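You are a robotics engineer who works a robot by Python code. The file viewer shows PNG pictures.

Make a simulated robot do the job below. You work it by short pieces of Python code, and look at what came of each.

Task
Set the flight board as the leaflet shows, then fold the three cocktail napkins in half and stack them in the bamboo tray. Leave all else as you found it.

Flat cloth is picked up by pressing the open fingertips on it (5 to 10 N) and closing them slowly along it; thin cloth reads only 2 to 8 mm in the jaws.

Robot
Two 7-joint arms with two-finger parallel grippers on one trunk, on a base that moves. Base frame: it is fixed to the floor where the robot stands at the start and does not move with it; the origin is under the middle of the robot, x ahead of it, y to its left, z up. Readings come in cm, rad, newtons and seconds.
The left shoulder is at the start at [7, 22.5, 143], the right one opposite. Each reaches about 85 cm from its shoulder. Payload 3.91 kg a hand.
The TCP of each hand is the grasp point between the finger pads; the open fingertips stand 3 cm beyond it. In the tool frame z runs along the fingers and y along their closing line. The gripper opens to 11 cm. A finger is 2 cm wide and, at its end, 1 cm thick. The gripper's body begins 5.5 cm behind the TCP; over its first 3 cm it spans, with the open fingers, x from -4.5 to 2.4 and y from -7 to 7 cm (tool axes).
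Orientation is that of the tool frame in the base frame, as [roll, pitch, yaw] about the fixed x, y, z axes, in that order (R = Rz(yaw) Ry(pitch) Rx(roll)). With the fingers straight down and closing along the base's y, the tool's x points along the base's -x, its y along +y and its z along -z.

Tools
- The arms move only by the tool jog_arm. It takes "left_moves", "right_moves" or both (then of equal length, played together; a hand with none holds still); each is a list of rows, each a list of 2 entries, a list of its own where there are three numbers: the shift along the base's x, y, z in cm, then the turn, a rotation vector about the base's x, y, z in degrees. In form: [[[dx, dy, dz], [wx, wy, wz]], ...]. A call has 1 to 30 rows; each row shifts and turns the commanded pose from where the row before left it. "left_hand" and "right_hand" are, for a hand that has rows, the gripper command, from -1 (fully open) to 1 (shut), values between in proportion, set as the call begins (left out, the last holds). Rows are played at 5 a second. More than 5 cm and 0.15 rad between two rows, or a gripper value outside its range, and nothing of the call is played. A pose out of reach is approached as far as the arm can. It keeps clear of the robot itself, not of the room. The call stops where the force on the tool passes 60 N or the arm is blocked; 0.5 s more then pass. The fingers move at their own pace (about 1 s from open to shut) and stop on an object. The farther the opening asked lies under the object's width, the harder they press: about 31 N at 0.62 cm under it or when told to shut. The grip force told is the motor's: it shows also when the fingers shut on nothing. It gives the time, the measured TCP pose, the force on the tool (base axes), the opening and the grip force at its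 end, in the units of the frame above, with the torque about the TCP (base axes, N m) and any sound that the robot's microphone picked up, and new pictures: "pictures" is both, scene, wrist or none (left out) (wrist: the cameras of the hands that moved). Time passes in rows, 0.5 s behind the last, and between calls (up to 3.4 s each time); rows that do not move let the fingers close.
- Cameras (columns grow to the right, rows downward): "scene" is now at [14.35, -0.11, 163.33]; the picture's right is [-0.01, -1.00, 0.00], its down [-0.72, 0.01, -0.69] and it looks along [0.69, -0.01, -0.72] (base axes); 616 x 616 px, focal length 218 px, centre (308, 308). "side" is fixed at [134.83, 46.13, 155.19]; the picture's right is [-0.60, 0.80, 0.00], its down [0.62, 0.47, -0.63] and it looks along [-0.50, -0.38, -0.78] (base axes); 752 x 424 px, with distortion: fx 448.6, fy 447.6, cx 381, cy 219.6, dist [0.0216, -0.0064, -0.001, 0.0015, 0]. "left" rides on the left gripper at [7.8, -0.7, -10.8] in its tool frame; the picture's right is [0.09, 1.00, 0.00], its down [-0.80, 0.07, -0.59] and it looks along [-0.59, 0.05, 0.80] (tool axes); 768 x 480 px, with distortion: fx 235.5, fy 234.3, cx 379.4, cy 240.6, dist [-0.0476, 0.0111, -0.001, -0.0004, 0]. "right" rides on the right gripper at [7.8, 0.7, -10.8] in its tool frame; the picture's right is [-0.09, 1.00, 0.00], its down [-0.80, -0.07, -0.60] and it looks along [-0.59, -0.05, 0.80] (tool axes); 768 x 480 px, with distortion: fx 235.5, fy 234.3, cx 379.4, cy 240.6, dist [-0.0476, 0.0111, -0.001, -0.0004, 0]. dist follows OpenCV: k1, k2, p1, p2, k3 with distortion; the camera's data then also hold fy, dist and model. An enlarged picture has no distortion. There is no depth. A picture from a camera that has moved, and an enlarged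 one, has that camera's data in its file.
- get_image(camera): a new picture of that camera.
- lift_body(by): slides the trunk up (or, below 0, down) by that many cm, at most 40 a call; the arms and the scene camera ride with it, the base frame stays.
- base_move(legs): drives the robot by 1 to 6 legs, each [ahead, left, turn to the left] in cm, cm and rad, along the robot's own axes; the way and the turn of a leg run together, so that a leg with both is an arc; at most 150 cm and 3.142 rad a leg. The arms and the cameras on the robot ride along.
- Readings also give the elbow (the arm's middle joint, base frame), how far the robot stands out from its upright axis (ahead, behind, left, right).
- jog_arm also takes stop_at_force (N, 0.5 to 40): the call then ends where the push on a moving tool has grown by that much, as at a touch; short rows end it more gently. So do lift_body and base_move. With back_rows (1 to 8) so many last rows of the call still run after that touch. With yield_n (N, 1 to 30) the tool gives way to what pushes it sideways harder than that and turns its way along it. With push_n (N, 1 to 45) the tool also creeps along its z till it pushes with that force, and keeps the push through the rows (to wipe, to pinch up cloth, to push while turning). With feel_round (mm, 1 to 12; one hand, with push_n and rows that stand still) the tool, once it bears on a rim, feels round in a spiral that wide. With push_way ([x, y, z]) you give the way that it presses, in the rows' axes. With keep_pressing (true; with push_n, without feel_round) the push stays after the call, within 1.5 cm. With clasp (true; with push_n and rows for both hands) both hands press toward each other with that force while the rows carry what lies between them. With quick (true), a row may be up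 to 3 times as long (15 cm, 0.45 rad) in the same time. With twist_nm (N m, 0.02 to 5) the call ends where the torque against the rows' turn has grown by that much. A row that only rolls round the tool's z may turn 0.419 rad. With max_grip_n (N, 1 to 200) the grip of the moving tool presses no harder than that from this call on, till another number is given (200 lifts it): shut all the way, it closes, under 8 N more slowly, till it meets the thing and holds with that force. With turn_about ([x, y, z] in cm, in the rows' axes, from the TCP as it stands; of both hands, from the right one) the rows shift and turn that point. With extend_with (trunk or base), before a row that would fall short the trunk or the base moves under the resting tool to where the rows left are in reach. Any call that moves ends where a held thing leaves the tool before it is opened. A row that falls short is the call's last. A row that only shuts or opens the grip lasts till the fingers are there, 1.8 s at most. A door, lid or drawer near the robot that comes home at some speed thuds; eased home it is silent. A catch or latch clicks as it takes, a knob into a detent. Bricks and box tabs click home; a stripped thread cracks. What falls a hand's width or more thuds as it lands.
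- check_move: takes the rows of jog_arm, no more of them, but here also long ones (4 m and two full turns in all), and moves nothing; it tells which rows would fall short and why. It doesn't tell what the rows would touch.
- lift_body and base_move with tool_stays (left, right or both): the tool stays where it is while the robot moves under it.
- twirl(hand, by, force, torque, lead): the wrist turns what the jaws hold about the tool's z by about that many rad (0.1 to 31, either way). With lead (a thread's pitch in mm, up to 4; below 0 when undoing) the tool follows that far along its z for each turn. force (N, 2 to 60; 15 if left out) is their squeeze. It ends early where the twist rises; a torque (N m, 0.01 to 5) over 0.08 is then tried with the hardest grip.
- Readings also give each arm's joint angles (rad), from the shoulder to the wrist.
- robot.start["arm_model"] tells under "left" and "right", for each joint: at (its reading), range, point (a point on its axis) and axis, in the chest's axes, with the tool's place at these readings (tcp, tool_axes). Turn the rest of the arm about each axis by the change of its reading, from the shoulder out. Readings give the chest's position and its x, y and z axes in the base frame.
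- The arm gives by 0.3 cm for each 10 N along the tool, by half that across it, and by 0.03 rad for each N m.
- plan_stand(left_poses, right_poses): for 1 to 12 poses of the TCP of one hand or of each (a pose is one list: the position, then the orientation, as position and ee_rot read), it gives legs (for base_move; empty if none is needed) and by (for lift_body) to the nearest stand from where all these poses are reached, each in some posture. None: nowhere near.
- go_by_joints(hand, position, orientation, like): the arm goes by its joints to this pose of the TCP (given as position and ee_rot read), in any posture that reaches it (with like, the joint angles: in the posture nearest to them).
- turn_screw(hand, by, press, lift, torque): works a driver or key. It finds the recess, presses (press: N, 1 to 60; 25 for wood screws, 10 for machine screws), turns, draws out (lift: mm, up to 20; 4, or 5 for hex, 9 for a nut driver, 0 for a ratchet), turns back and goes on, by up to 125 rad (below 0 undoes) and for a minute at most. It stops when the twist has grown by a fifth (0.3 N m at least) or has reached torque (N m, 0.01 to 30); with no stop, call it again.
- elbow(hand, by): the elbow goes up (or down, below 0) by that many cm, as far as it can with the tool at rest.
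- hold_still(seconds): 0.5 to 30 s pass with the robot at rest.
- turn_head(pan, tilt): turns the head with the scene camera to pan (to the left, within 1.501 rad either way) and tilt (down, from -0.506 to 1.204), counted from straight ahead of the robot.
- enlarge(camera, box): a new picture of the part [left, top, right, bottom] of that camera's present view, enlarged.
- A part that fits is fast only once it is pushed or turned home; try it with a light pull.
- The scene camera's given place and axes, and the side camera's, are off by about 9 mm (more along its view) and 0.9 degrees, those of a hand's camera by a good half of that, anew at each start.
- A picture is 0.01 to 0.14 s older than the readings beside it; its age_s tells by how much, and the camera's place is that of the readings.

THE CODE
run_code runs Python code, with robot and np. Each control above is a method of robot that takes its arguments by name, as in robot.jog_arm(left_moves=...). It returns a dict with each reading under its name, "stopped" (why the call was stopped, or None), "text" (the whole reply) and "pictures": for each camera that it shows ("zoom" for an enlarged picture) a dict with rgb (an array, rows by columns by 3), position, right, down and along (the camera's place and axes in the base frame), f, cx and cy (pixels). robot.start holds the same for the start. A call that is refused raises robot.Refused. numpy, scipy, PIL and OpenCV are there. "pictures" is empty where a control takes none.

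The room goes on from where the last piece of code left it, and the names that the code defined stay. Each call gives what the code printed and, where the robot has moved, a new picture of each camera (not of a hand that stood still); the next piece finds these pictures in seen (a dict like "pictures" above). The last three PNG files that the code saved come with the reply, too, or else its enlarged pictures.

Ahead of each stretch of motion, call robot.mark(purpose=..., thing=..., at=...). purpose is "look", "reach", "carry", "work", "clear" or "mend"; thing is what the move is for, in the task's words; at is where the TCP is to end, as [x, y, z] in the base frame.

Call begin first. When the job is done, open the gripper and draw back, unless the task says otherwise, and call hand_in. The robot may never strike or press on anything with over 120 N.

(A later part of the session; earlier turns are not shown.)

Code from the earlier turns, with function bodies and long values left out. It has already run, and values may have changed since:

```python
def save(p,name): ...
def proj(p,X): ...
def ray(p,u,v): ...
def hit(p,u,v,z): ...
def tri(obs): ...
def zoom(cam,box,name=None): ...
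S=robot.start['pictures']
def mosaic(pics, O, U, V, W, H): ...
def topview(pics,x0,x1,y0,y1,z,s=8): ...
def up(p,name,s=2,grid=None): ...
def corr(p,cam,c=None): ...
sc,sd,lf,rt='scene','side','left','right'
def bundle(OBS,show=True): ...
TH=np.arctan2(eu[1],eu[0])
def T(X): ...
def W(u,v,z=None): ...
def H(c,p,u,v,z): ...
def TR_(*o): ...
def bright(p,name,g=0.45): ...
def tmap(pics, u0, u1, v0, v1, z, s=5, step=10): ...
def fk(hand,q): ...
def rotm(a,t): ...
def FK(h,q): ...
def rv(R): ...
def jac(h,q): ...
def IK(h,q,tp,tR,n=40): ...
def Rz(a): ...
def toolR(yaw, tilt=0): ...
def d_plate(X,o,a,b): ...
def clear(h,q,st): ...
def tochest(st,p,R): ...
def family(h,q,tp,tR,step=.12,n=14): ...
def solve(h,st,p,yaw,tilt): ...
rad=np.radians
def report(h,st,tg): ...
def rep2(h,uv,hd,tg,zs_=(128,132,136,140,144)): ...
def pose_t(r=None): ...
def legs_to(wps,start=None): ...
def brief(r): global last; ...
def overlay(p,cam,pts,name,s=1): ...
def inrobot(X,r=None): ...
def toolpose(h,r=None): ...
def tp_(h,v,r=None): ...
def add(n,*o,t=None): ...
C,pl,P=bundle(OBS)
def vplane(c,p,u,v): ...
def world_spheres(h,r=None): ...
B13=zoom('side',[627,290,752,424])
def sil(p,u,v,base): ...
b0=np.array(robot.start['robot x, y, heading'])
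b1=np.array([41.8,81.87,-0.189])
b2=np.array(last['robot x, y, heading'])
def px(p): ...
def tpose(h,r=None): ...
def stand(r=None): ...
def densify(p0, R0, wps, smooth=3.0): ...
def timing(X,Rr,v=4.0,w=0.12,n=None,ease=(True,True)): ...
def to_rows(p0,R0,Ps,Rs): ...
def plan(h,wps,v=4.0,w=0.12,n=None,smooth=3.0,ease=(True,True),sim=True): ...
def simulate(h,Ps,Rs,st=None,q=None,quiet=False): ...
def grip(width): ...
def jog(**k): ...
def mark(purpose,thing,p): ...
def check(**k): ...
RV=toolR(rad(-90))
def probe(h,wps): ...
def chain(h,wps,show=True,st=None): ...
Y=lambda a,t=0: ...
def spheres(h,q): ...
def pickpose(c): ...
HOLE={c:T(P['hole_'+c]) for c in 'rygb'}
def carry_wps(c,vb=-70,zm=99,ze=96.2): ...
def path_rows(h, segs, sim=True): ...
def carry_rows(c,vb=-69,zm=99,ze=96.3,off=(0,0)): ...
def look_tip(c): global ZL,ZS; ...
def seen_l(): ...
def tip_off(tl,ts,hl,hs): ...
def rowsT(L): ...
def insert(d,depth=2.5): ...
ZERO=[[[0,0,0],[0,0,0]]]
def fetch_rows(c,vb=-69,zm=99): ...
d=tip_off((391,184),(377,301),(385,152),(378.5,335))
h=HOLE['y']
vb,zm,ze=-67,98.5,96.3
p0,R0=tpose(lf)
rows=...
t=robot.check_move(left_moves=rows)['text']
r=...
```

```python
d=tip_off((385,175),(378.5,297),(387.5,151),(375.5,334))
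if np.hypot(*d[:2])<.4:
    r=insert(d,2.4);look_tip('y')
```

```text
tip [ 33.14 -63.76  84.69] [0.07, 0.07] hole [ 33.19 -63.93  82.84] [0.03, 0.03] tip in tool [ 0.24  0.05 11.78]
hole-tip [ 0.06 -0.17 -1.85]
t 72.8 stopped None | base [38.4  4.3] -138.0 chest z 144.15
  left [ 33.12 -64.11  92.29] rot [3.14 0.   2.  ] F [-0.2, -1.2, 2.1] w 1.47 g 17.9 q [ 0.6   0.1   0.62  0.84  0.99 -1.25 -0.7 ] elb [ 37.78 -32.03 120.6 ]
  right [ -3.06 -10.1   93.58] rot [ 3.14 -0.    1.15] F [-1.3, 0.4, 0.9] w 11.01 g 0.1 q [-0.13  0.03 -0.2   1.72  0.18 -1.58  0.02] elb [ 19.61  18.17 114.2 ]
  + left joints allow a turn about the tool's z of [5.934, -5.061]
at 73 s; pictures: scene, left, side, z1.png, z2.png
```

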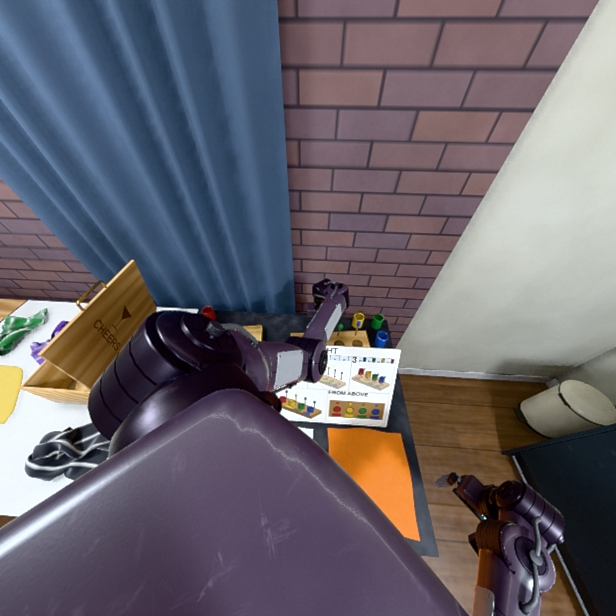

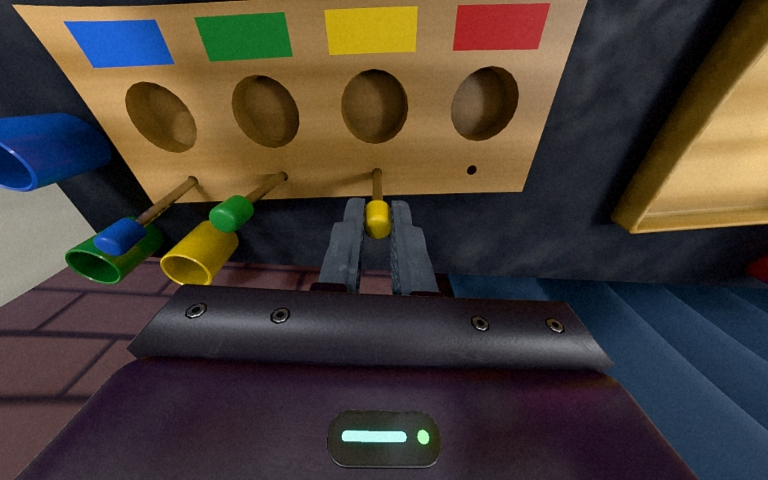

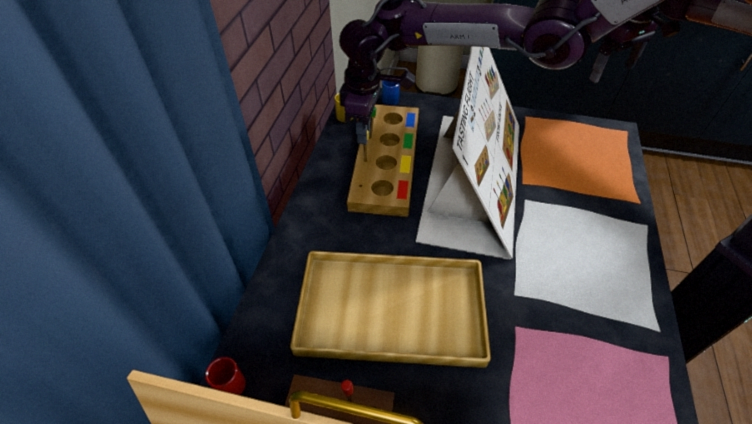

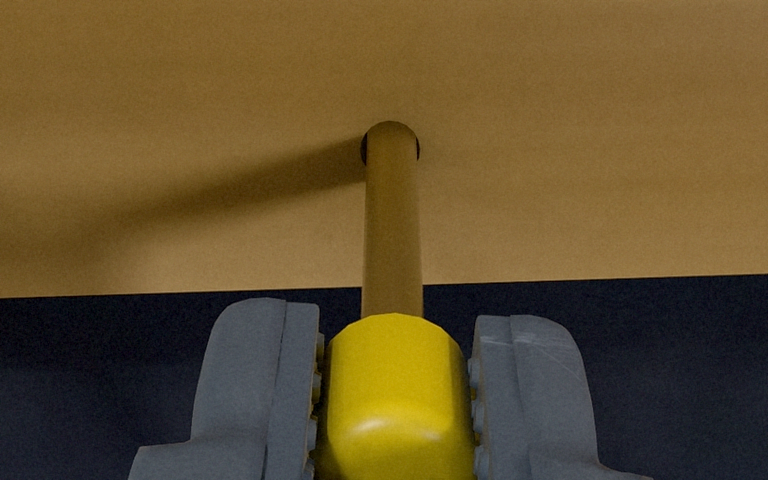

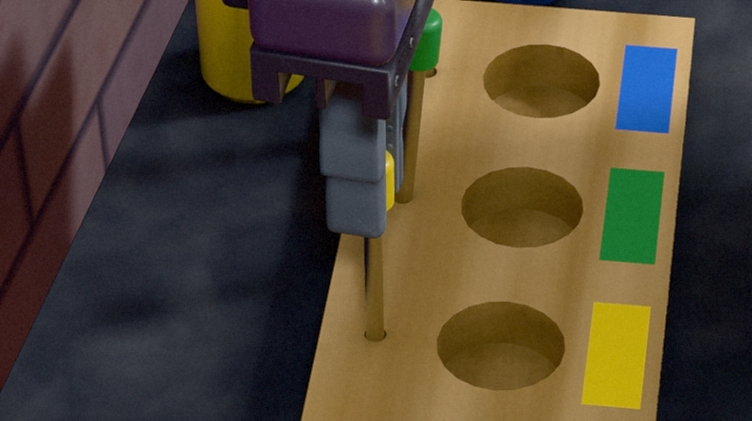

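```python
rows,p=fetch_rows('r',vb=-65,zm=98);t=robot.check_move(left_moves=rows)['text'];print(t)
if t.startswith('every'):
    mark('clear','yellow pick',tpose(lf)[0]+[0,0,4.5])
    r=robot.jog_arm(left_moves=ZERO,left_hand=grip(3.6));last=r;print(r['left_width'])
    rows,p=fetch_rows('r',vb=-65,zm=98);mark('reach','red pick',p)
    r=jog(left_moves=rows)
    print(p);L9=zoom('left',[315,160,443,290],'z1.png');ZS=zoom('side',[300,70,450,180],'z2.png')
```

```text
left 22 rows; ik err 0.00 clear leaflet/lid/wall [5.9  6.4  8.61] end [15.22  7.08 19.04] q end [ 0.08  0.66  1.64  0.67  0.64 -1.31 -1.4 ]
every row is in reach
3.58
left 22 rows; ik err 0.00 clear leaflet/lid/wall [5.88 6.4  8.61] end [15.2   7.08 19.04] q end [ 0.08  0.66  1.64  0.67  0.64 -1.31 -1.4 ]
t 79.0 stopped None | base [38.4  4.3] -138.0 chest z 144.2
  left [ 86.29 -53.4   92.19] rot [-3.14 -0.04  1.98] F [0.2, -0.8, 1.5] w 3.58 g 0.1 q [ 0.08  0.65  1.63  0.7   0.63 -1.32 -1.41] elb [ 60.59 -32.71 121.6 ]
  right [ -3.06 -10.1   93.58] rot [ 3.14 -0.    1.15] F [-0.6, -0.9, 0.6] w 11.01 g 0.0 q [-0.13  0.02 -0.19  1.71  0.18 -1.58  0.01] elb [ 19.57  18.08 114.2 ]
  + left joints allow a turn about the tool's z of [3.491, -5.061]
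[ 86.32 -53.47  92.21]
at 79 s; pictures: scene, left, side, z1.png, z2.png
```

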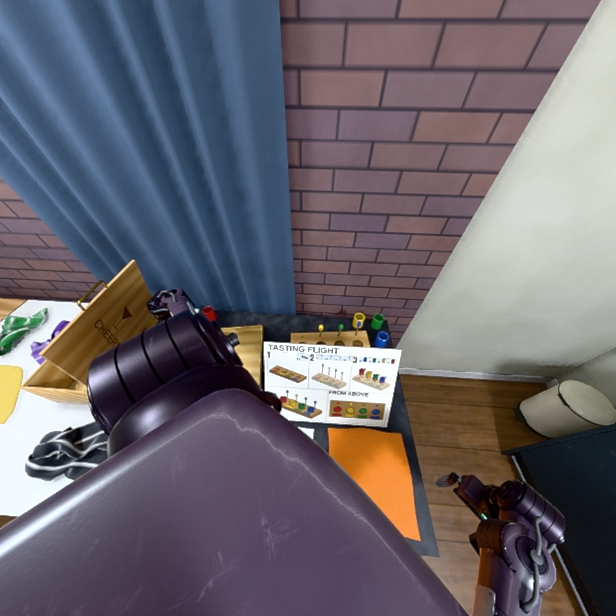

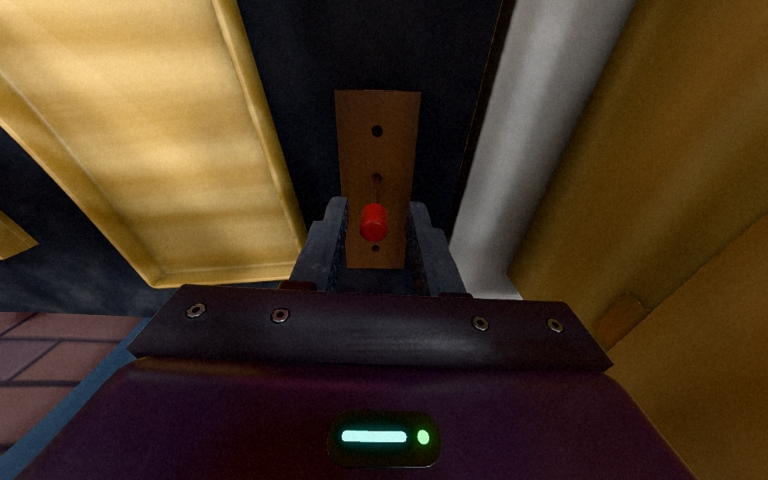

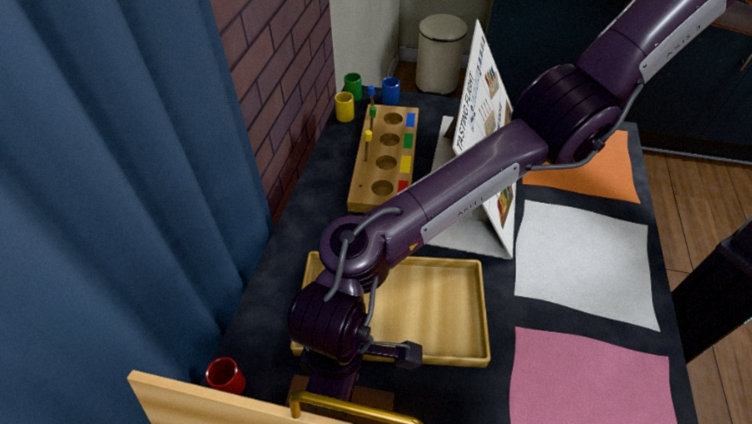

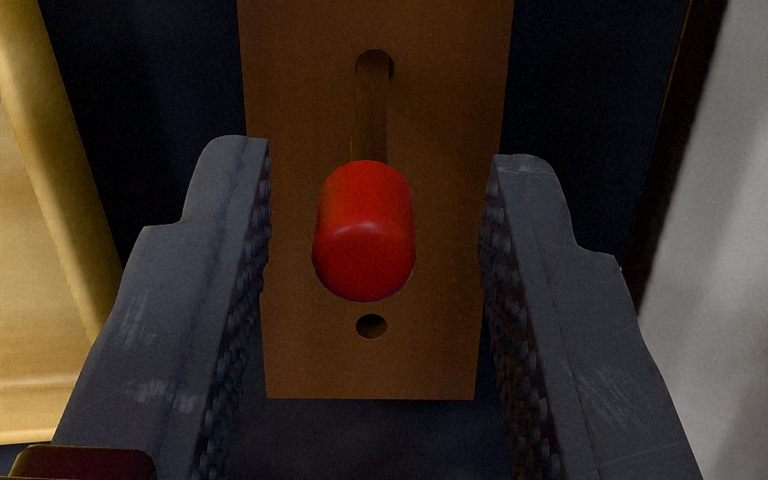

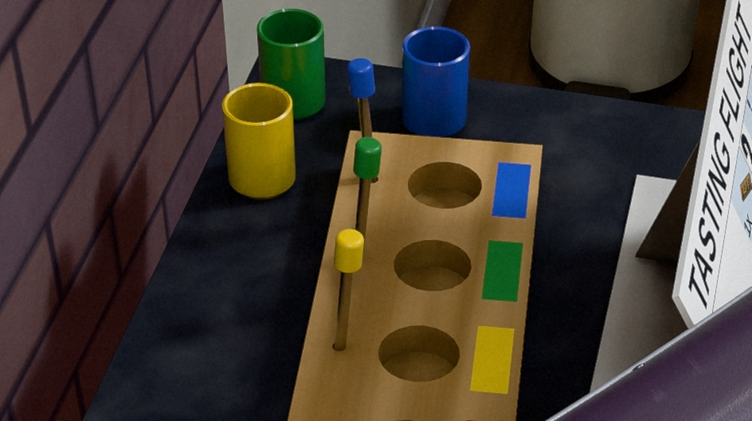

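```python
r=robot.jog_arm(left_moves=ZERO,left_hand=1);last=r;print(r['left_width'],r['left_grip_force'])
h=HOLE['r'];mark('carry','red pick',(h[0],h[1],92.3))
p0,R0=tpose(lf);ax=-R0[:,2];zm=98.3
rows=path_rows(lf,[([(p0+ax*4.6,R0)],dict(v=1.7,ease=(True,False))),([(p0+ax*5.8-[1,0,0],None),((p0[0]-7,p0[1]-2,zm),None),((62,-63,zm),RV),((h[0]+4,h[1]-.5,zm-.5),RV),((h[0]-.05,h[1],96.3),RV)],dict(smooth=4))])
t=robot.check_move(left_moves=rows)['text'];print(t)
if t.startswith('every') and 1.2<r['left_width']<1.8:
    r=jog(left_moves=rows);look_tip('r')
    simulate(lf,[np.array([h[0],h[1],z]) for z in(96,94,92.2)],[RV]*3)
```

```text
1.47 18.2
left 19 rows; ik err 0.00 clear leaflet/lid/wall [ 5.58  5.96 10.02] end [ 5.58 46.02 12.67] q end [ 0.43  0.2   0.53  1.08  1.2  -1.51 -0.91]
every row is in reach
t 85.3 stopped None | base [38.4  4.3] -138.0 chest z 144.24
  left [ 41.   -63.2   96.32] rot [ 3.14 -0.01  2.  ] F [0.5, 0.1, 0.0] w 1.47 g 18.4 q [ 0.41  0.21  0.51  1.1   1.2  -1.54 -0.9 ] elb [ 43.47 -31.07 118.3 ]
  right [ -3.04 -10.1   93.58] rot [-3.14 -0.    1.16] F [-0.7, -0.8, 1.1] w 11.01 g 0.1 q [-0.13  0.03 -0.2   1.72  0.18 -1.58  0.02] elb [ 19.61  18.17 114.3 ]
  + left joints allow a turn about the tool's z of [4.887, -5.411]
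left 3 rows; ik err 0.00 clear leaflet/lid/wall [ 4.27 46.25 12.67] end [ 4.27 47.19 12.67] q end [ 0.47  0.13  0.71  0.99  1.02 -1.32 -0.86]
at 85 s; pictures: scene, left, side, z1.png, z2.png
```

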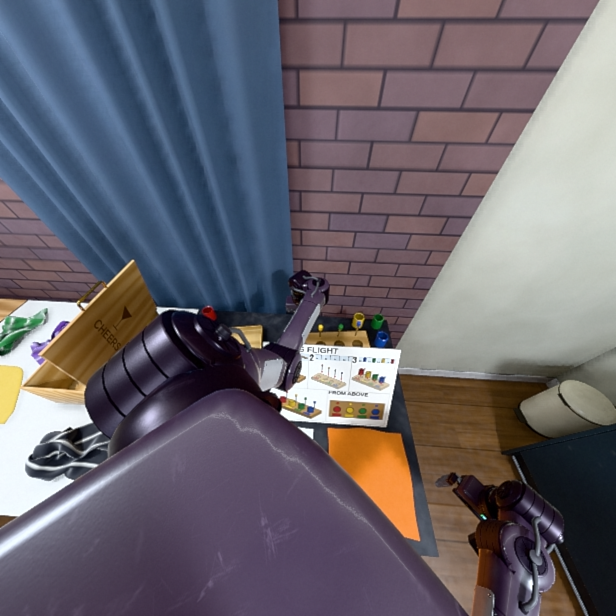

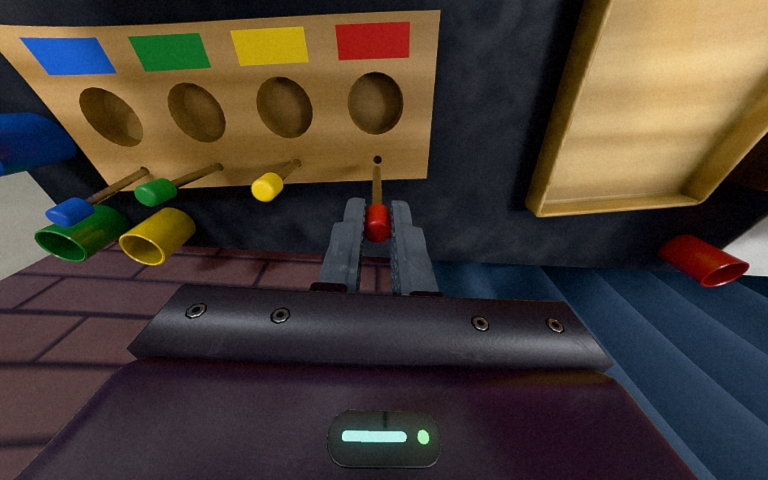

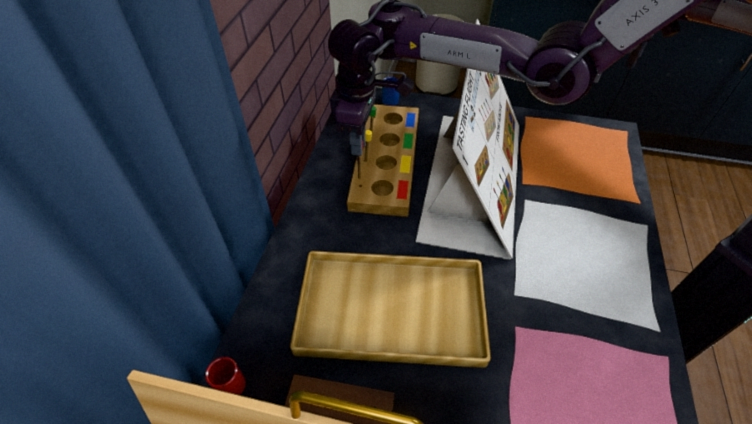

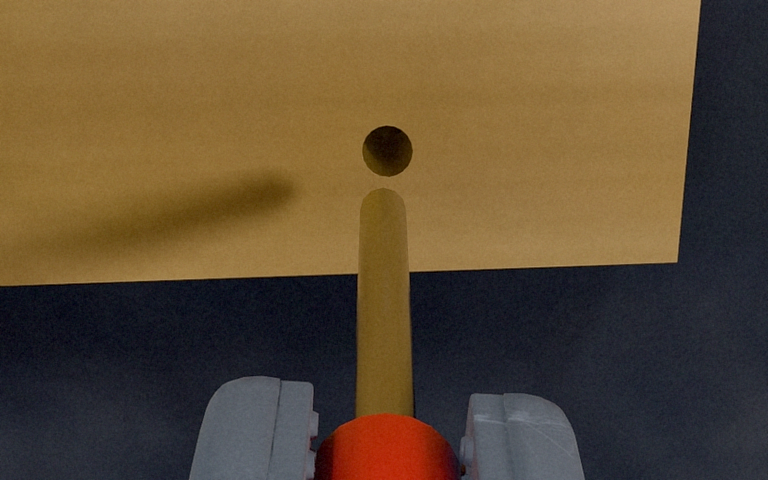

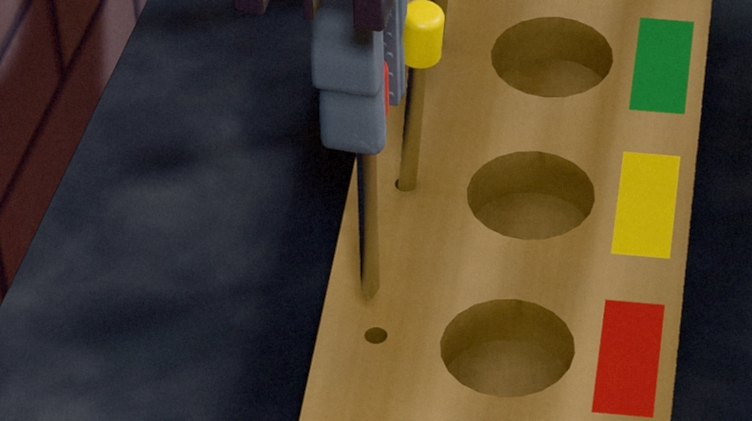

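```python
d=tip_off((382.5,191),(369.5,299),(387.5,151),(376,335))
if np.hypot(*d[:2])<.4:
    r=insert(d,2.4);look_tip('r')
```

```text
tip [ 41.05 -63.25  84.54] [0.08, 0.08] hole [ 41.13 -63.09  82.84] [0.03, 0.03] tip in tool [-0.1   0.01 11.78]
hole-tip [ 0.08  0.16 -1.71]
t 87.8 stopped None | base [38.4  4.3] -138.0 chest z 144.24
  left [ 41.06 -63.04  92.22] rot [3.14 0.   2.  ] F [-1.1, -1.7, 1.0] w 1.47 g 18.2 q [ 0.46  0.13  0.69  1.02  1.02 -1.34 -0.85] elb [ 41.25 -30.41 118.4 ]
  right [ -3.07 -10.11  93.58] rot [-3.14 -0.    1.15] F [-0.7, -0.8, 1.3] w 11.01 g 0.2 q [-0.13  0.03 -0.2   1.72  0.18 -1.58  0.02] elb [ 19.61  18.17 114.3 ]
  + left joints allow a turn about the tool's z of [4.887, -5.236]
at 88 s; pictures: scene, left, side, z1.png, z2.png
```

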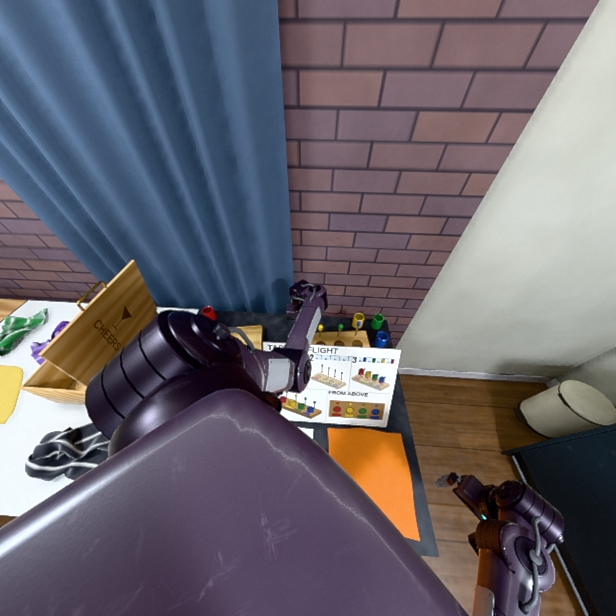

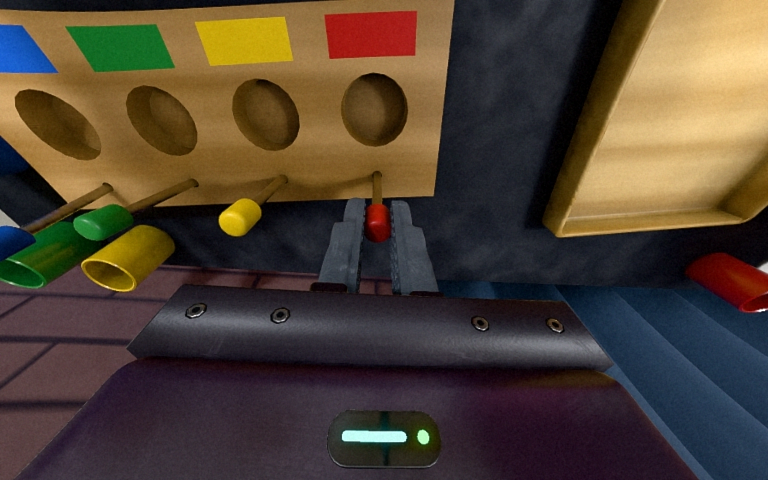

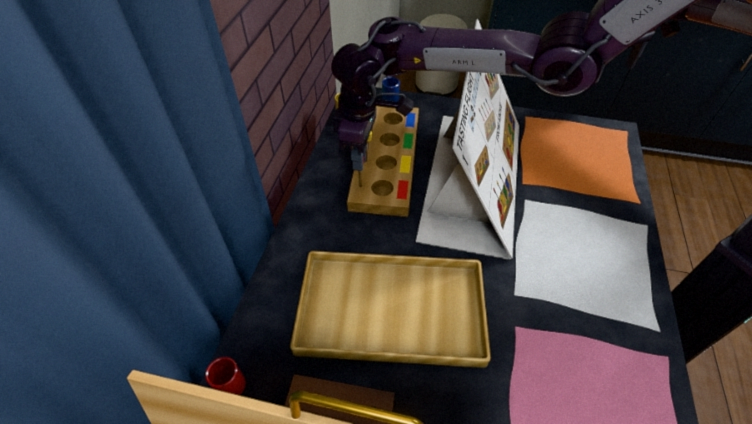

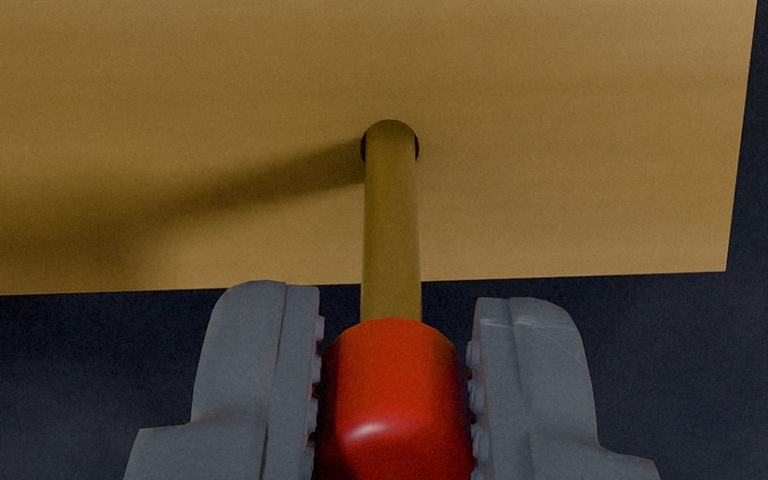

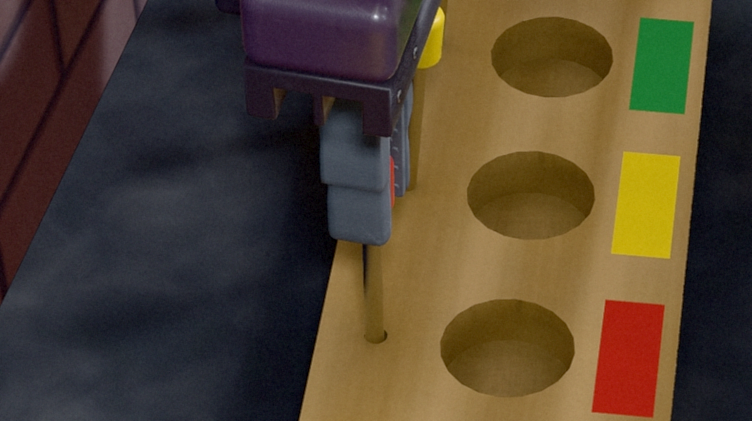

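```python
FW=3.6
SOCK={c:T(P['sock_'+c]) for c in 'rygb'};CUP={c:T(P['cup_'+c]) for c in 'rygb'}
def simpath(h,q,st,p0,R0,wps,step=2.5):
    X,Rr=densify(p0,R0,wps,0);Ps,Rs=timing(X,Rr,step,.1,ease=(False,False));worst=np.full(3,99.);em=0;q6=0
    for p,R in zip(Ps,Rs):
        q,e=IK(h,q,*tochest(st,p,R),15);worst=np.minimum(worst,clear(h,q,st));em=max(em,e);q6=min(q6,q[5])
    return q,em,worst,q6
def cur(h,q,st):
    t,R,_,_=FK(h,q);Q=Rz(st[2]);return Q@t+[st[0],st[1],st[3]],Q@R
q0=np.array(last['left_joint angles']);st0=stand();p0,R0=tpose(lf)
q1,_,_,_=simpath(lf,q0,st0,p0,R0,[(p0+[0,0,5],RV),((56,-66,99),RV)])
for (u,v,hd) in [(56.5,4.3,-138),(56.5,3,-130),(56.5,1.5,-120),(56.5,0,-110)]:
  for z1 in(126,129,131):
    st=np.array([u,v,rad(hd),z1]);p,R=cur(lf,q1,st);c=CUP['r']
    q2,e2,w2,_=simpath(lf,q1,st,p,R,[((c[0],c[1],92),Y(-80)),((c[0],c[1],86.8),Y(-80))])
    s='(%g,%g,%g) z1=%d pick e=%.2f q4=%.2f q5=%.2f'%(u,v,hd,z1,e2,q2[3],q2[4])
    for z2 in(138,141,144):
        st[3]=z2;p,R=cur(lf,q2,st);k=SOCK['r']
        q3,e3,w3,_=simpath(lf,q2,st,p,R,[((60,-62,95),Y(-84)),((k[0],k[1],92),Y(-84)),((k[0],k[1],87.4),Y(-84))])
        s+=' | z2=%d e=%.2f clr %.1f q4=%.2f q5=%.2f'%(z2,e3,w3[0],q3[3],q3[4])
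    print(s)
```

```text
(56.5,4.3,-138) z1=126 pick e=0.00 q4=0.50 q5=0.76 | z2=138 e=0.01 clr -1.0 q4=0.87 q5=1.08 | z2=141 e=0.01 clr 0.7 q4=0.76 q5=0.98 | z2=144 e=0.01 clr 2.4 q4=0.61 q5=0.89
(56.5,4.3,-138) z1=129 pick e=0.00 q4=0.38 q5=0.66 | z2=138 e=0.01 clr -0.9 q4=0.87 q5=1.09 | z2=141 e=0.00 clr 0.8 q4=0.75 q5=1.00 | z2=144 e=0.00 clr 2.4 q4=0.60 q5=0.91
(56.5,4.3,-138) z1=131 pick e=0.01 q4=0.27 q5=0.55 | z2=138 e=0.00 clr -0.9 q4=0.87 q5=1.09 | z2=141 e=0.00 clr 1.0 q4=0.75 q5=1.01 | z2=144 e=0.01 clr 2.4 q4=0.58 q5=0.93
(56.5,3,-130) z1=126 pick e=0.00 q4=0.56 q5=0.80 | z2=138 e=0.00 clr -0.5 q4=0.76 q5=1.01 | z2=141 e=0.00 clr 1.2 q4=0.63 q5=0.91 | z2=144 e=0.00 clr 2.4 q4=0.45 q5=0.81
(56.5,3,-130) z1=129 pick e=0.00 q4=0.45 q5=0.71 | z2=138 e=0.00 clr -0.4 q4=0.76 q5=1.02 | z2=141 e=0.00 clr 1.3 q4=0.62 q5=0.93 | z2=144 e=0.01 clr 2.4 q4=0.43 q5=0.82
(56.5,3,-130) z1=131 pick e=0.00 q4=0.35 q5=0.63 | z2=138 e=0.00 clr -0.3 q4=0.75 q5=1.03 | z2=141 e=0.00 clr 1.6 q4=0.61 q5=0.95 | z2=144 e=0.00 clr 2.4 q4=0.42 q5=0.84
(56.5,1.5,-120) z1=126 pick e=0.00 q4=0.54 q5=0.79 | z2=138 e=0.00 clr 0.5 q4=0.56 q5=0.89 | z2=141 e=0.00 clr 2.1 q4=0.37 q5=0.77 | z2=144 e=0.01 clr 2.4 q4=0.09 q5=0.46
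(56.5,1.5,-120) z1=129 pick e=0.01 q4=0.43 q5=0.70 | z2=138 e=0.00 clr 0.7 q4=0.54 q5=0.91 | z2=141 e=0.00 clr 2.3 q4=0.35 q5=0.78 | z2=144 e=0.01 clr 2.4 q4=0.09 q5=0.46
(56.5,1.5,-120) z1=131 pick e=0.01 q4=0.33 q5=0.62 | z2=138 e=0.01 clr 0.8 q4=0.54 q5=0.91 | z2=141 e=0.01 clr 2.4 q4=0.33 q5=0.80 | z2=144 e=0.00 clr 2.4 q4=0.09 q5=0.46
(56.5,0,-110) z1=126 pick e=0.00 q4=0.44 q5=0.71 | z2=138 e=0.01 clr 1.7 q4=0.23 q5=0.65 | z2=141 e=0.05 clr 2.4 q4=0.12 q5=0.01 | z2=144 e=1.56 clr 1.9 q4=0.29 q5=0.01
(56.5,0,-110) z1=129 pick e=0.01 q4=0.30 q5=0.60 | z2=138 e=0.00 clr 1.8 q4=0.21 q5=0.65 | z2=141 e=0.05 clr 2.4 q4=0.12 q5=0.01 | z2=144 e=1.58 clr 1.9 q4=0.30 q5=0.01
(56.5,0,-110) z1=131 pick e=0.01 q4=0.17 q5=0.45 | z2=138 e=0.00 clr 1.8 q4=0.21 q5=0.65 | z2=141 e=0.05 clr 2.4 q4=0.12 q5=0.01 | z2=144 e=1.57 clr 1.9 q4=0.29 q5=0.01
at 88 s; pictures: none, as the robot has not moved
```

```python
def remap(p,R,sa,sb):
    # pose p,R as it will be at stand sa -> the same arm pose at stand sb
    a,b=tochest(sa,p,R);Q=Rz(sb[2]);return Q@a+[sb[0],sb[1],sb[3]],Q@b
def both(lw,rw,v=4.0,w=.12,smooth=3,n=None):
    n=n or max(len(plan(lf,lw,v,w,smooth=smooth,sim=False)),len(plan(rt,rw,v,w,smooth=smooth,sim=False)))
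    return plan(lf,lw,n=n,v=v,w=w,smooth=smooth),plan(rt,rw,n=n,v=v,w=w,smooth=smooth)
stN=np.array([56.5,3,rad(-130),129.2]);stC=stand()
pl_,Rl_=remap((85.5,-68.5,92.5),Y(-82),stN,stC);print(pl_)
p0,R0=tpose(lf);pr,Rr_=tpose(rt);f_=np.array([np.cos(stC[2]),np.sin(stC[2]),0]);l_=np.array([-f_[1],f_[0],0])
rw=[(pr+6*f_-3*l_+[0,0,11],Rz(rad(-90))@Rr_)]
lw=[(p0+[0,0,5.5],RV),(p0+[3,-2,9],None),(pl_,Rl_)]
a,b=both(lw,rw,w=.14);t=robot.check_move(left_moves=a,right_moves=b)['text'];print(t)
if t.startswith('every'):
    mark('clear','red pick',p0+[0,0,5.5])
    r=robot.jog_arm(left_moves=ZERO,left_hand=grip(7));last=r;print(r['left_width'])
    a,b=both(lw,rw,w=.14);mark('reach','red cup',(CUP['r'][0],CUP['r'][1],87))
    r=jog(left_moves=a,right_moves=b,right_hand=grip(7))
    r=robot.base_move(legs=legs_to([(56.5,3,-130)]));brief(r)
```

```text
[ 57.25 -70.77 107.54]
left 14 rows; ik err 0.00 clear leaflet/lid/wall [ 4.39 32.16  2.75] end [12.2  32.16  2.75] q end [ 0.44  0.62  0.58  0.96  1.09 -1.81 -1.04]
right 14 rows; ik err 0.00 clear leaflet/lid/wall [21.79 85.11 67.61] end [27.94 87.93 67.61] q end [ 0.18  0.2  -0.36  1.73  0.79 -1.93  1.15]
every row is in reach
7.01
left 14 rows; ik err 0.00 clear leaflet/lid/wall [ 4.41 32.16  2.75] end [12.21 32.16  2.75] q end [ 0.44  0.62  0.58  0.96  1.08 -1.81 -1.04]
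right 14 rows; ik err 0.00 clear leaflet/lid/wall [21.79 85.12 67.61] end [27.94 87.93 67.61] q end [ 0.18  0.2  -0.37  1.73  0.79 -1.93  1.15]
t 95.4 stopped None | base [38.4  4.3] -138.0 chest z 144.22
  left [ 57.26 -70.93 107.57] rot [3.14 0.   1.99] F [-1.1, -1.6, 0.9] w 7.01 g 0.0 q [ 1.54  0.61  1.98  0.9   1.24  0.21 -2.29] elb [ 43.68 -46.51 142.7 ]
  right [ -9.48 -11.78 104.59] rot [-3.14 -0.   -0.41] F [0.3, -0.2, 0.1] w 7.01 g 0.0 q [ 0.17  0.21 -0.36  1.75  0.78 -1.94  1.15] elb [  9.54  16.   115.5 ]
  + left joints allow a turn about the tool's z of [0.873, -6.109]
  + right joints allow a turn about the tool's z of [1.92, -0.873]
t 97.5 stopped None | base [57.   3.1] -129.9 chest z 144.21
  left [ 86.05 -68.74 107.52] rot [-3.14  0.    2.13] F [-0.7, -2.5, -0.4] w 7.01 g 0.0 q [ 1.54  0.61  1.98  0.9   1.24  0.21 -2.29] elb [ 69.1 -46.5 142.7]
  right [ 11.55 -19.59 104.66] rot [-3.14  0.   -0.27] F [-1.3, 0.2, 0.1] w 7.01 g 0.1 q [ 0.17  0.21 -0.36  1.75  0.78 -1.94  1.15] elb [ 26.38  10.54 115.5 ]
at 98 s; pictures: scene, right, left, side
```

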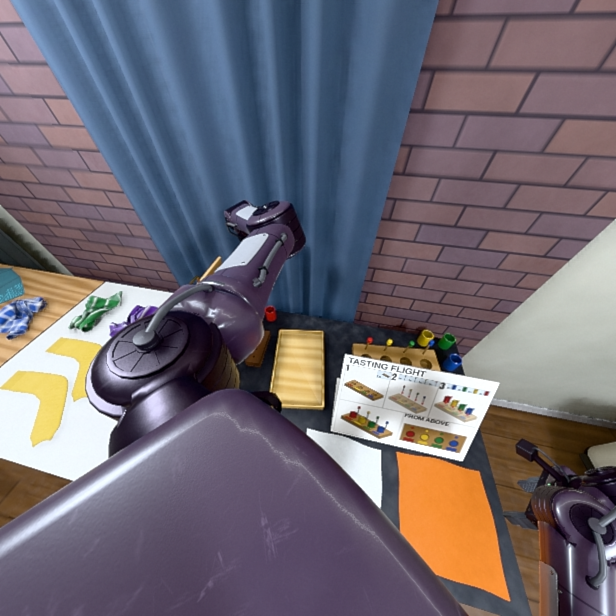

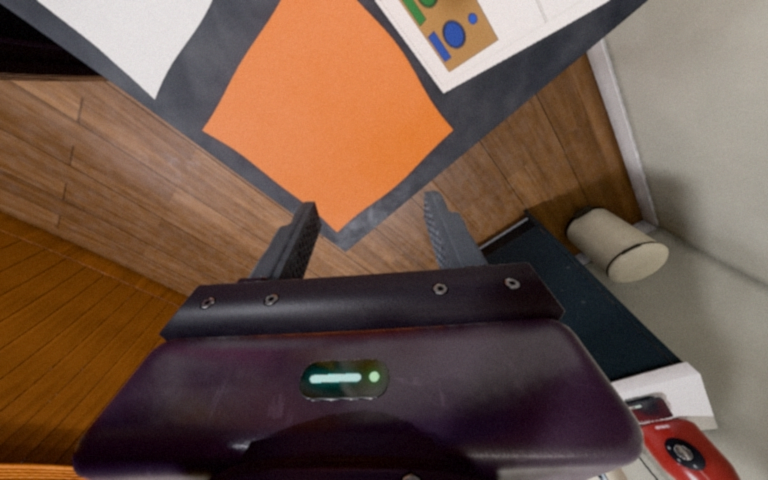

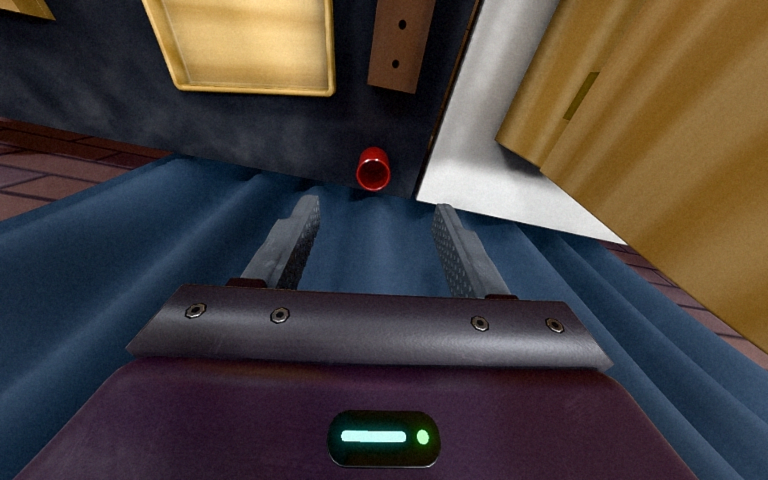

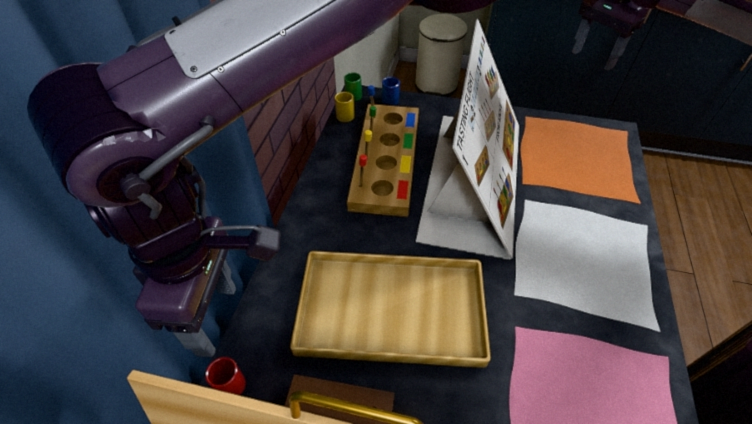

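```python
c=CUP['r'];L10=zoom('left',[330,125,420,205]);overlay(L10,lf,[P['cup_r']],'z1.png')
p0,R0=tpose(lf)
for dz in(13,15,17,19):
    wps=[((c[0],c[1],91+dz),Y(-82)),((c[0],c[1],87+dz),Y(-82))]
    rows=plan(lf,wps,v=2,smooth=2);print(dz,robot.check_move(left_moves=rows)['text'][:200])
print(last['stands out'],last['trunk travel left (down, up)'])
R6=zoom('right',[0,0,400,250]);bright(R6,'z2.png',.6)
```

```text
left 8 rows; ik err 2.10 clear leaflet/lid/wall [34.34  3.36  0.97] end [34.34  3.36  2.39] q end [ 1.32  0.85  2.57  0.49  0.97  0.61 -2.35]
13 left hand would fall short: row 5, 6, 7 (row 5: joint 3 at its end (1 is at the shoulder); short by 1.3 cm and 0.0 rad; another posture of the arm reaches the last pose; with extend_with the robot loo
left 7 rows; ik err 1.32 clear leaflet/lid/wall [34.79  3.56  0.68] end [34.92  3.56  1.49] q end [ 1.22  0.91  2.57  0.27  1.12  0.62 -2.17]
15 left hand would fall short: row 5, 6 (row 5: joint 3 at its end (1 is at the shoulder); short by 1.5 cm and 0.0 rad; another posture of the arm reaches the last pose; with extend_with the robot looks 
left 7 rows; ik err 0.16 clear leaflet/lid/wall [34.89  4.08  0.46] end [36.22  4.08  0.86] q end [ 1.37  0.9   2.57  0.41  1.02  0.68 -2.31]
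17 left hand would fall short: row 6 (row 6: joint 3 at its end (1 is at the shoulder); short by 0.7 cm and 0.0 rad; another posture of the arm reaches the last pose; with extend_with the robot looks for
left 7 rows; ik err 0.01 clear leaflet/lid/wall [34.96  4.11  0.42] end [36.77  5.29  0.47] q end [ 1.36  0.93  2.52  0.32  1.13  0.67 -2.2 ]
19 every row is in reach
[52.0, 26.0, 74.0, 34.0] [-93.7, 0.3]
at 98 s; pictures: scene, side, z1.png, z2.png
```

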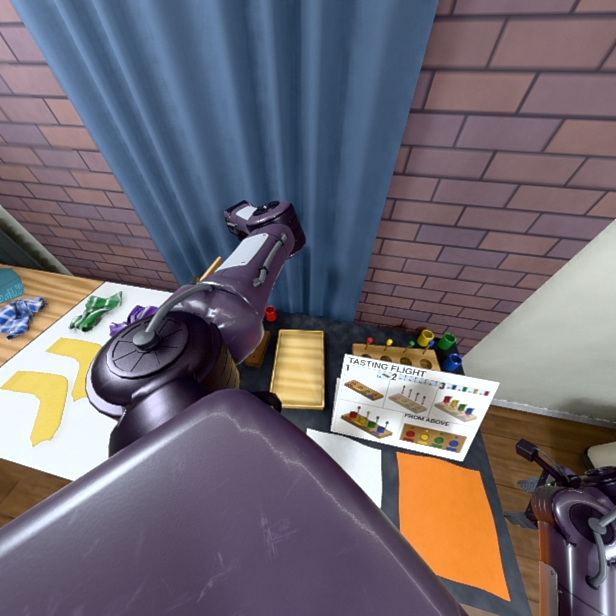

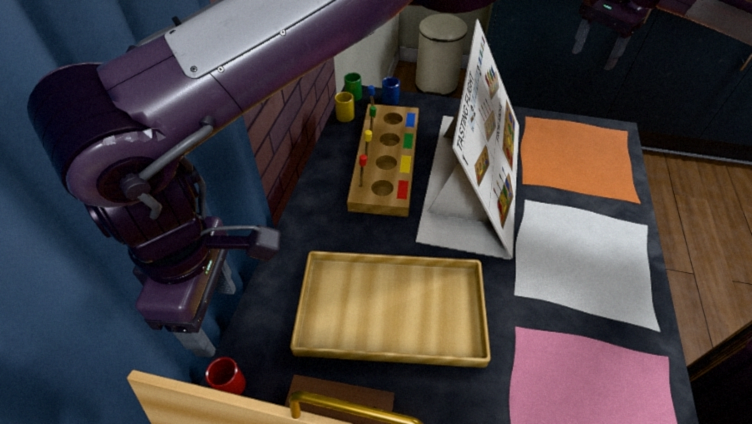

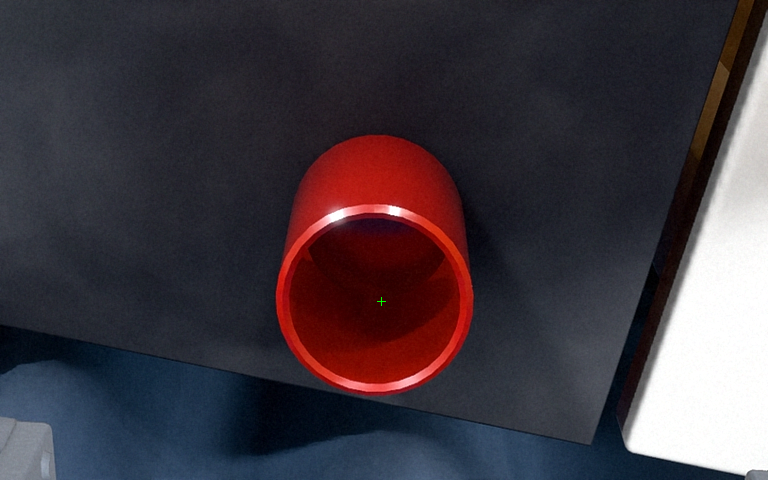

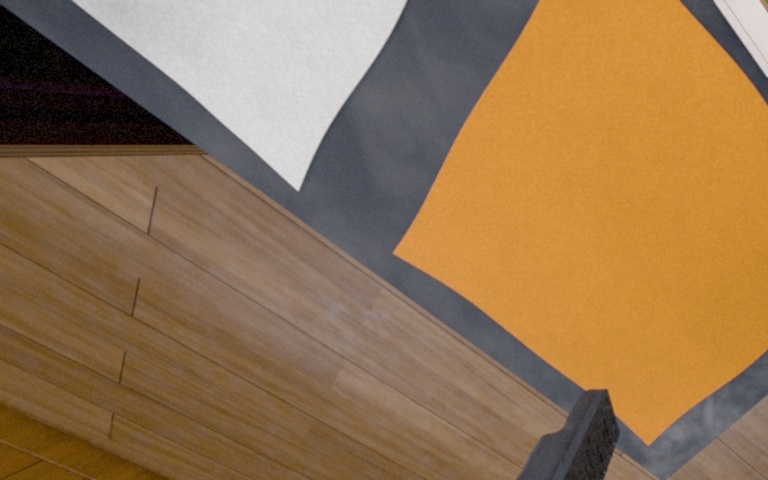

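```python
def ray_robot(c,p,u,v,base):
    q=corr(p,c);d=ray(q,u,v);Q=Rz(base[2]).T;return Q@(q['position']-[base[0],base[1],0]),Q@d
o,d=ray_robot(sd,B13,727,3,b2);print([np.round(o+d*(y-o[1])/d[1],1) for y in(8,0,-8)])
b3=np.r_[W(38.4,4.3),rad(-138)+TH]
for uv in[(718,268),(750,238),(751,226)]:
    o,d=ray_robot(sd,S['side'],*uv,b3);print(uv,[np.round(o+d*(y-o[1])/d[1],1) for y in(8,0,-8)])
# rays of the side camera that pass in front of the column without meeting the chest (start: chest at 143)
for uv in[(560,0),(530,0),(500,0)]:
    o,d=ray_robot(sd,S['side'],*uv,b0);print(uv,[np.round(o+d*(x-o[0])/d[0],1) for x in(15,0,-5)])
for uv in[(751,230),(751,190)]:
    o,d=ray_robot(sd,S['side'],*uv,b1);print(uv,[np.round(o+d*(x-o[0])/d[0],1) for x in(15,0,-5)])
for uv in[(751,130),(751,170),(751,200)]:
    o,d=ray_robot(sd,S['side'],*uv,b3);print(uv,[np.round(o+d*(y-o[1])/d[1],1) for y in(12,0,-12)])
```

```text
[array([-5.4,  8. , 80.9]), array([-5.2,  0. , 74. ]), array([-5.1, -8. , 67.1])]
(718, 268) [array([-8.7,  8. , 87. ]), array([-7.7,  0. , 79.8]), array([-6.8, -8. , 72.5])]
(750, 238) [array([-8.6,  8. , 95.8]), array([-7.7,  0. , 89.5]), array([-6.7, -8. , 83.2])]
(751, 226) [array([-7.5,  8. , 97.6]), array([-6.4,  0. , 91.6]), array([-5.3, -8. , 85.5])]
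(560, 0) [array([ 15. ,  13.4, 101. ]), array([ 0. ,  9.3, 94.3]), array([-5. ,  7.9, 92.1])]
(530, 0) [array([15. ,  5.8, 98.9]), array([ 0. ,  0.8, 92. ]), array([-5. , -0.8, 89.7])]
(500, 0) [array([15. , -2.3, 96.6]), array([ 0. , -8.4, 89.4]), array([ -5. , -10.4,  87. ])]
(751, 230) [array([ 15. , -10. ,  90.4]), array([-0. , -8.6, 78.9]), array([-5. , -8.1, 75. ])]
(751, 190) [array([ 15. , -14.3,  97.4]), array([  0. , -13.6,  87.2]), array([ -5. , -13.4,  83.8])]
(751, 130) [array([  0.4,  12. , 113. ]), array([  3.5,  -0. , 106. ]), array([  6.6, -12. ,  98.9])]
(751, 170) [array([ -3. ,  12. , 108.1]), array([ -0.5,   0. , 100.2]), array([  2. , -12. ,  92.4])]
(751, 200) [array([ -5.6,  12. , 104.2]), array([-3.6,  0. , 95.7]), array([ -1.6, -12. ,  87.1])]
at 98 s; pictures: none, as the robot has not moved
```

```python
Xc=H(lf,L10,374.5,299,85.96);print('cup by hand cam',T(Xc))
r=robot.lift_body(by=-19);brief(r)
c=(T(Xc)+CUP['r'])/2
rows=plan(lf,[((c[0]-.1,c[1]+1.2,87.9),Y(-82)),((c[0],c[1],87.0),Y(-82))],v=1.6,smooth=2);t=robot.check_move(left_moves=rows)['text'];print(t)
if t.startswith('every'):
    r=jog(left_moves=rows,stop_at_force=8)
L11=zoom('left',[290,150,470,300],'z1.png')
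```

```text
cup by hand cam [ 86.47 -73.26  85.96]
t 100.5 stopped None | base [57.   3.1] -129.9 chest z 125.24
  left [ 85.84 -68.67  88.63] rot [-3.14  0.    2.13] F [0.6, -1.2, -0.2] w 7.01 g 0.0 q [ 1.54  0.61  1.98  0.91  1.24  0.22 -2.3 ] elb [ 69.06 -46.59 123.8 ]
  right [ 11.42 -19.51  85.72] rot [-3.14  0.   -0.27] F [0.3, -0.5, -0.1] w 7.01 g 0.1 q [ 0.18  0.21 -0.36  1.75  0.78 -1.95  1.15] elb [26.29 10.58 96.6 ]
left 6 rows; ik err 0.01 clear leaflet/lid/wall [19.41  4.25  0.49] end [24.16  4.25  0.49] q end [ 1.35  0.94  2.55  0.3   1.12  0.7  -2.21]
every row is in reach
t 103.8 stopped None | base [57.   3.1] -129.9 chest z 125.26
  left [ 86.54 -73.27  86.91] rot [-3.14 -0.    2.13] F [0.0, -0.4, -0.1] w 7.01 g 0.0 q [ 1.38  0.93  2.5   0.34  1.12  0.67 -2.22] elb [ 78.12 -44.95 120.5 ]
  right [ 11.37 -19.55  85.61] rot [-3.14  0.   -0.27] F [-0.4, -1.0, 0.6] w 7.01 g 0.2 q [ 0.18  0.21 -0.36  1.75  0.78 -1.94  1.15] elb [26.38 10.54 96.6 ]
  + left joints allow a turn about the tool's z of [0.873, -5.585]
at 104 s; pictures: scene, right, left, side, z1.png
```

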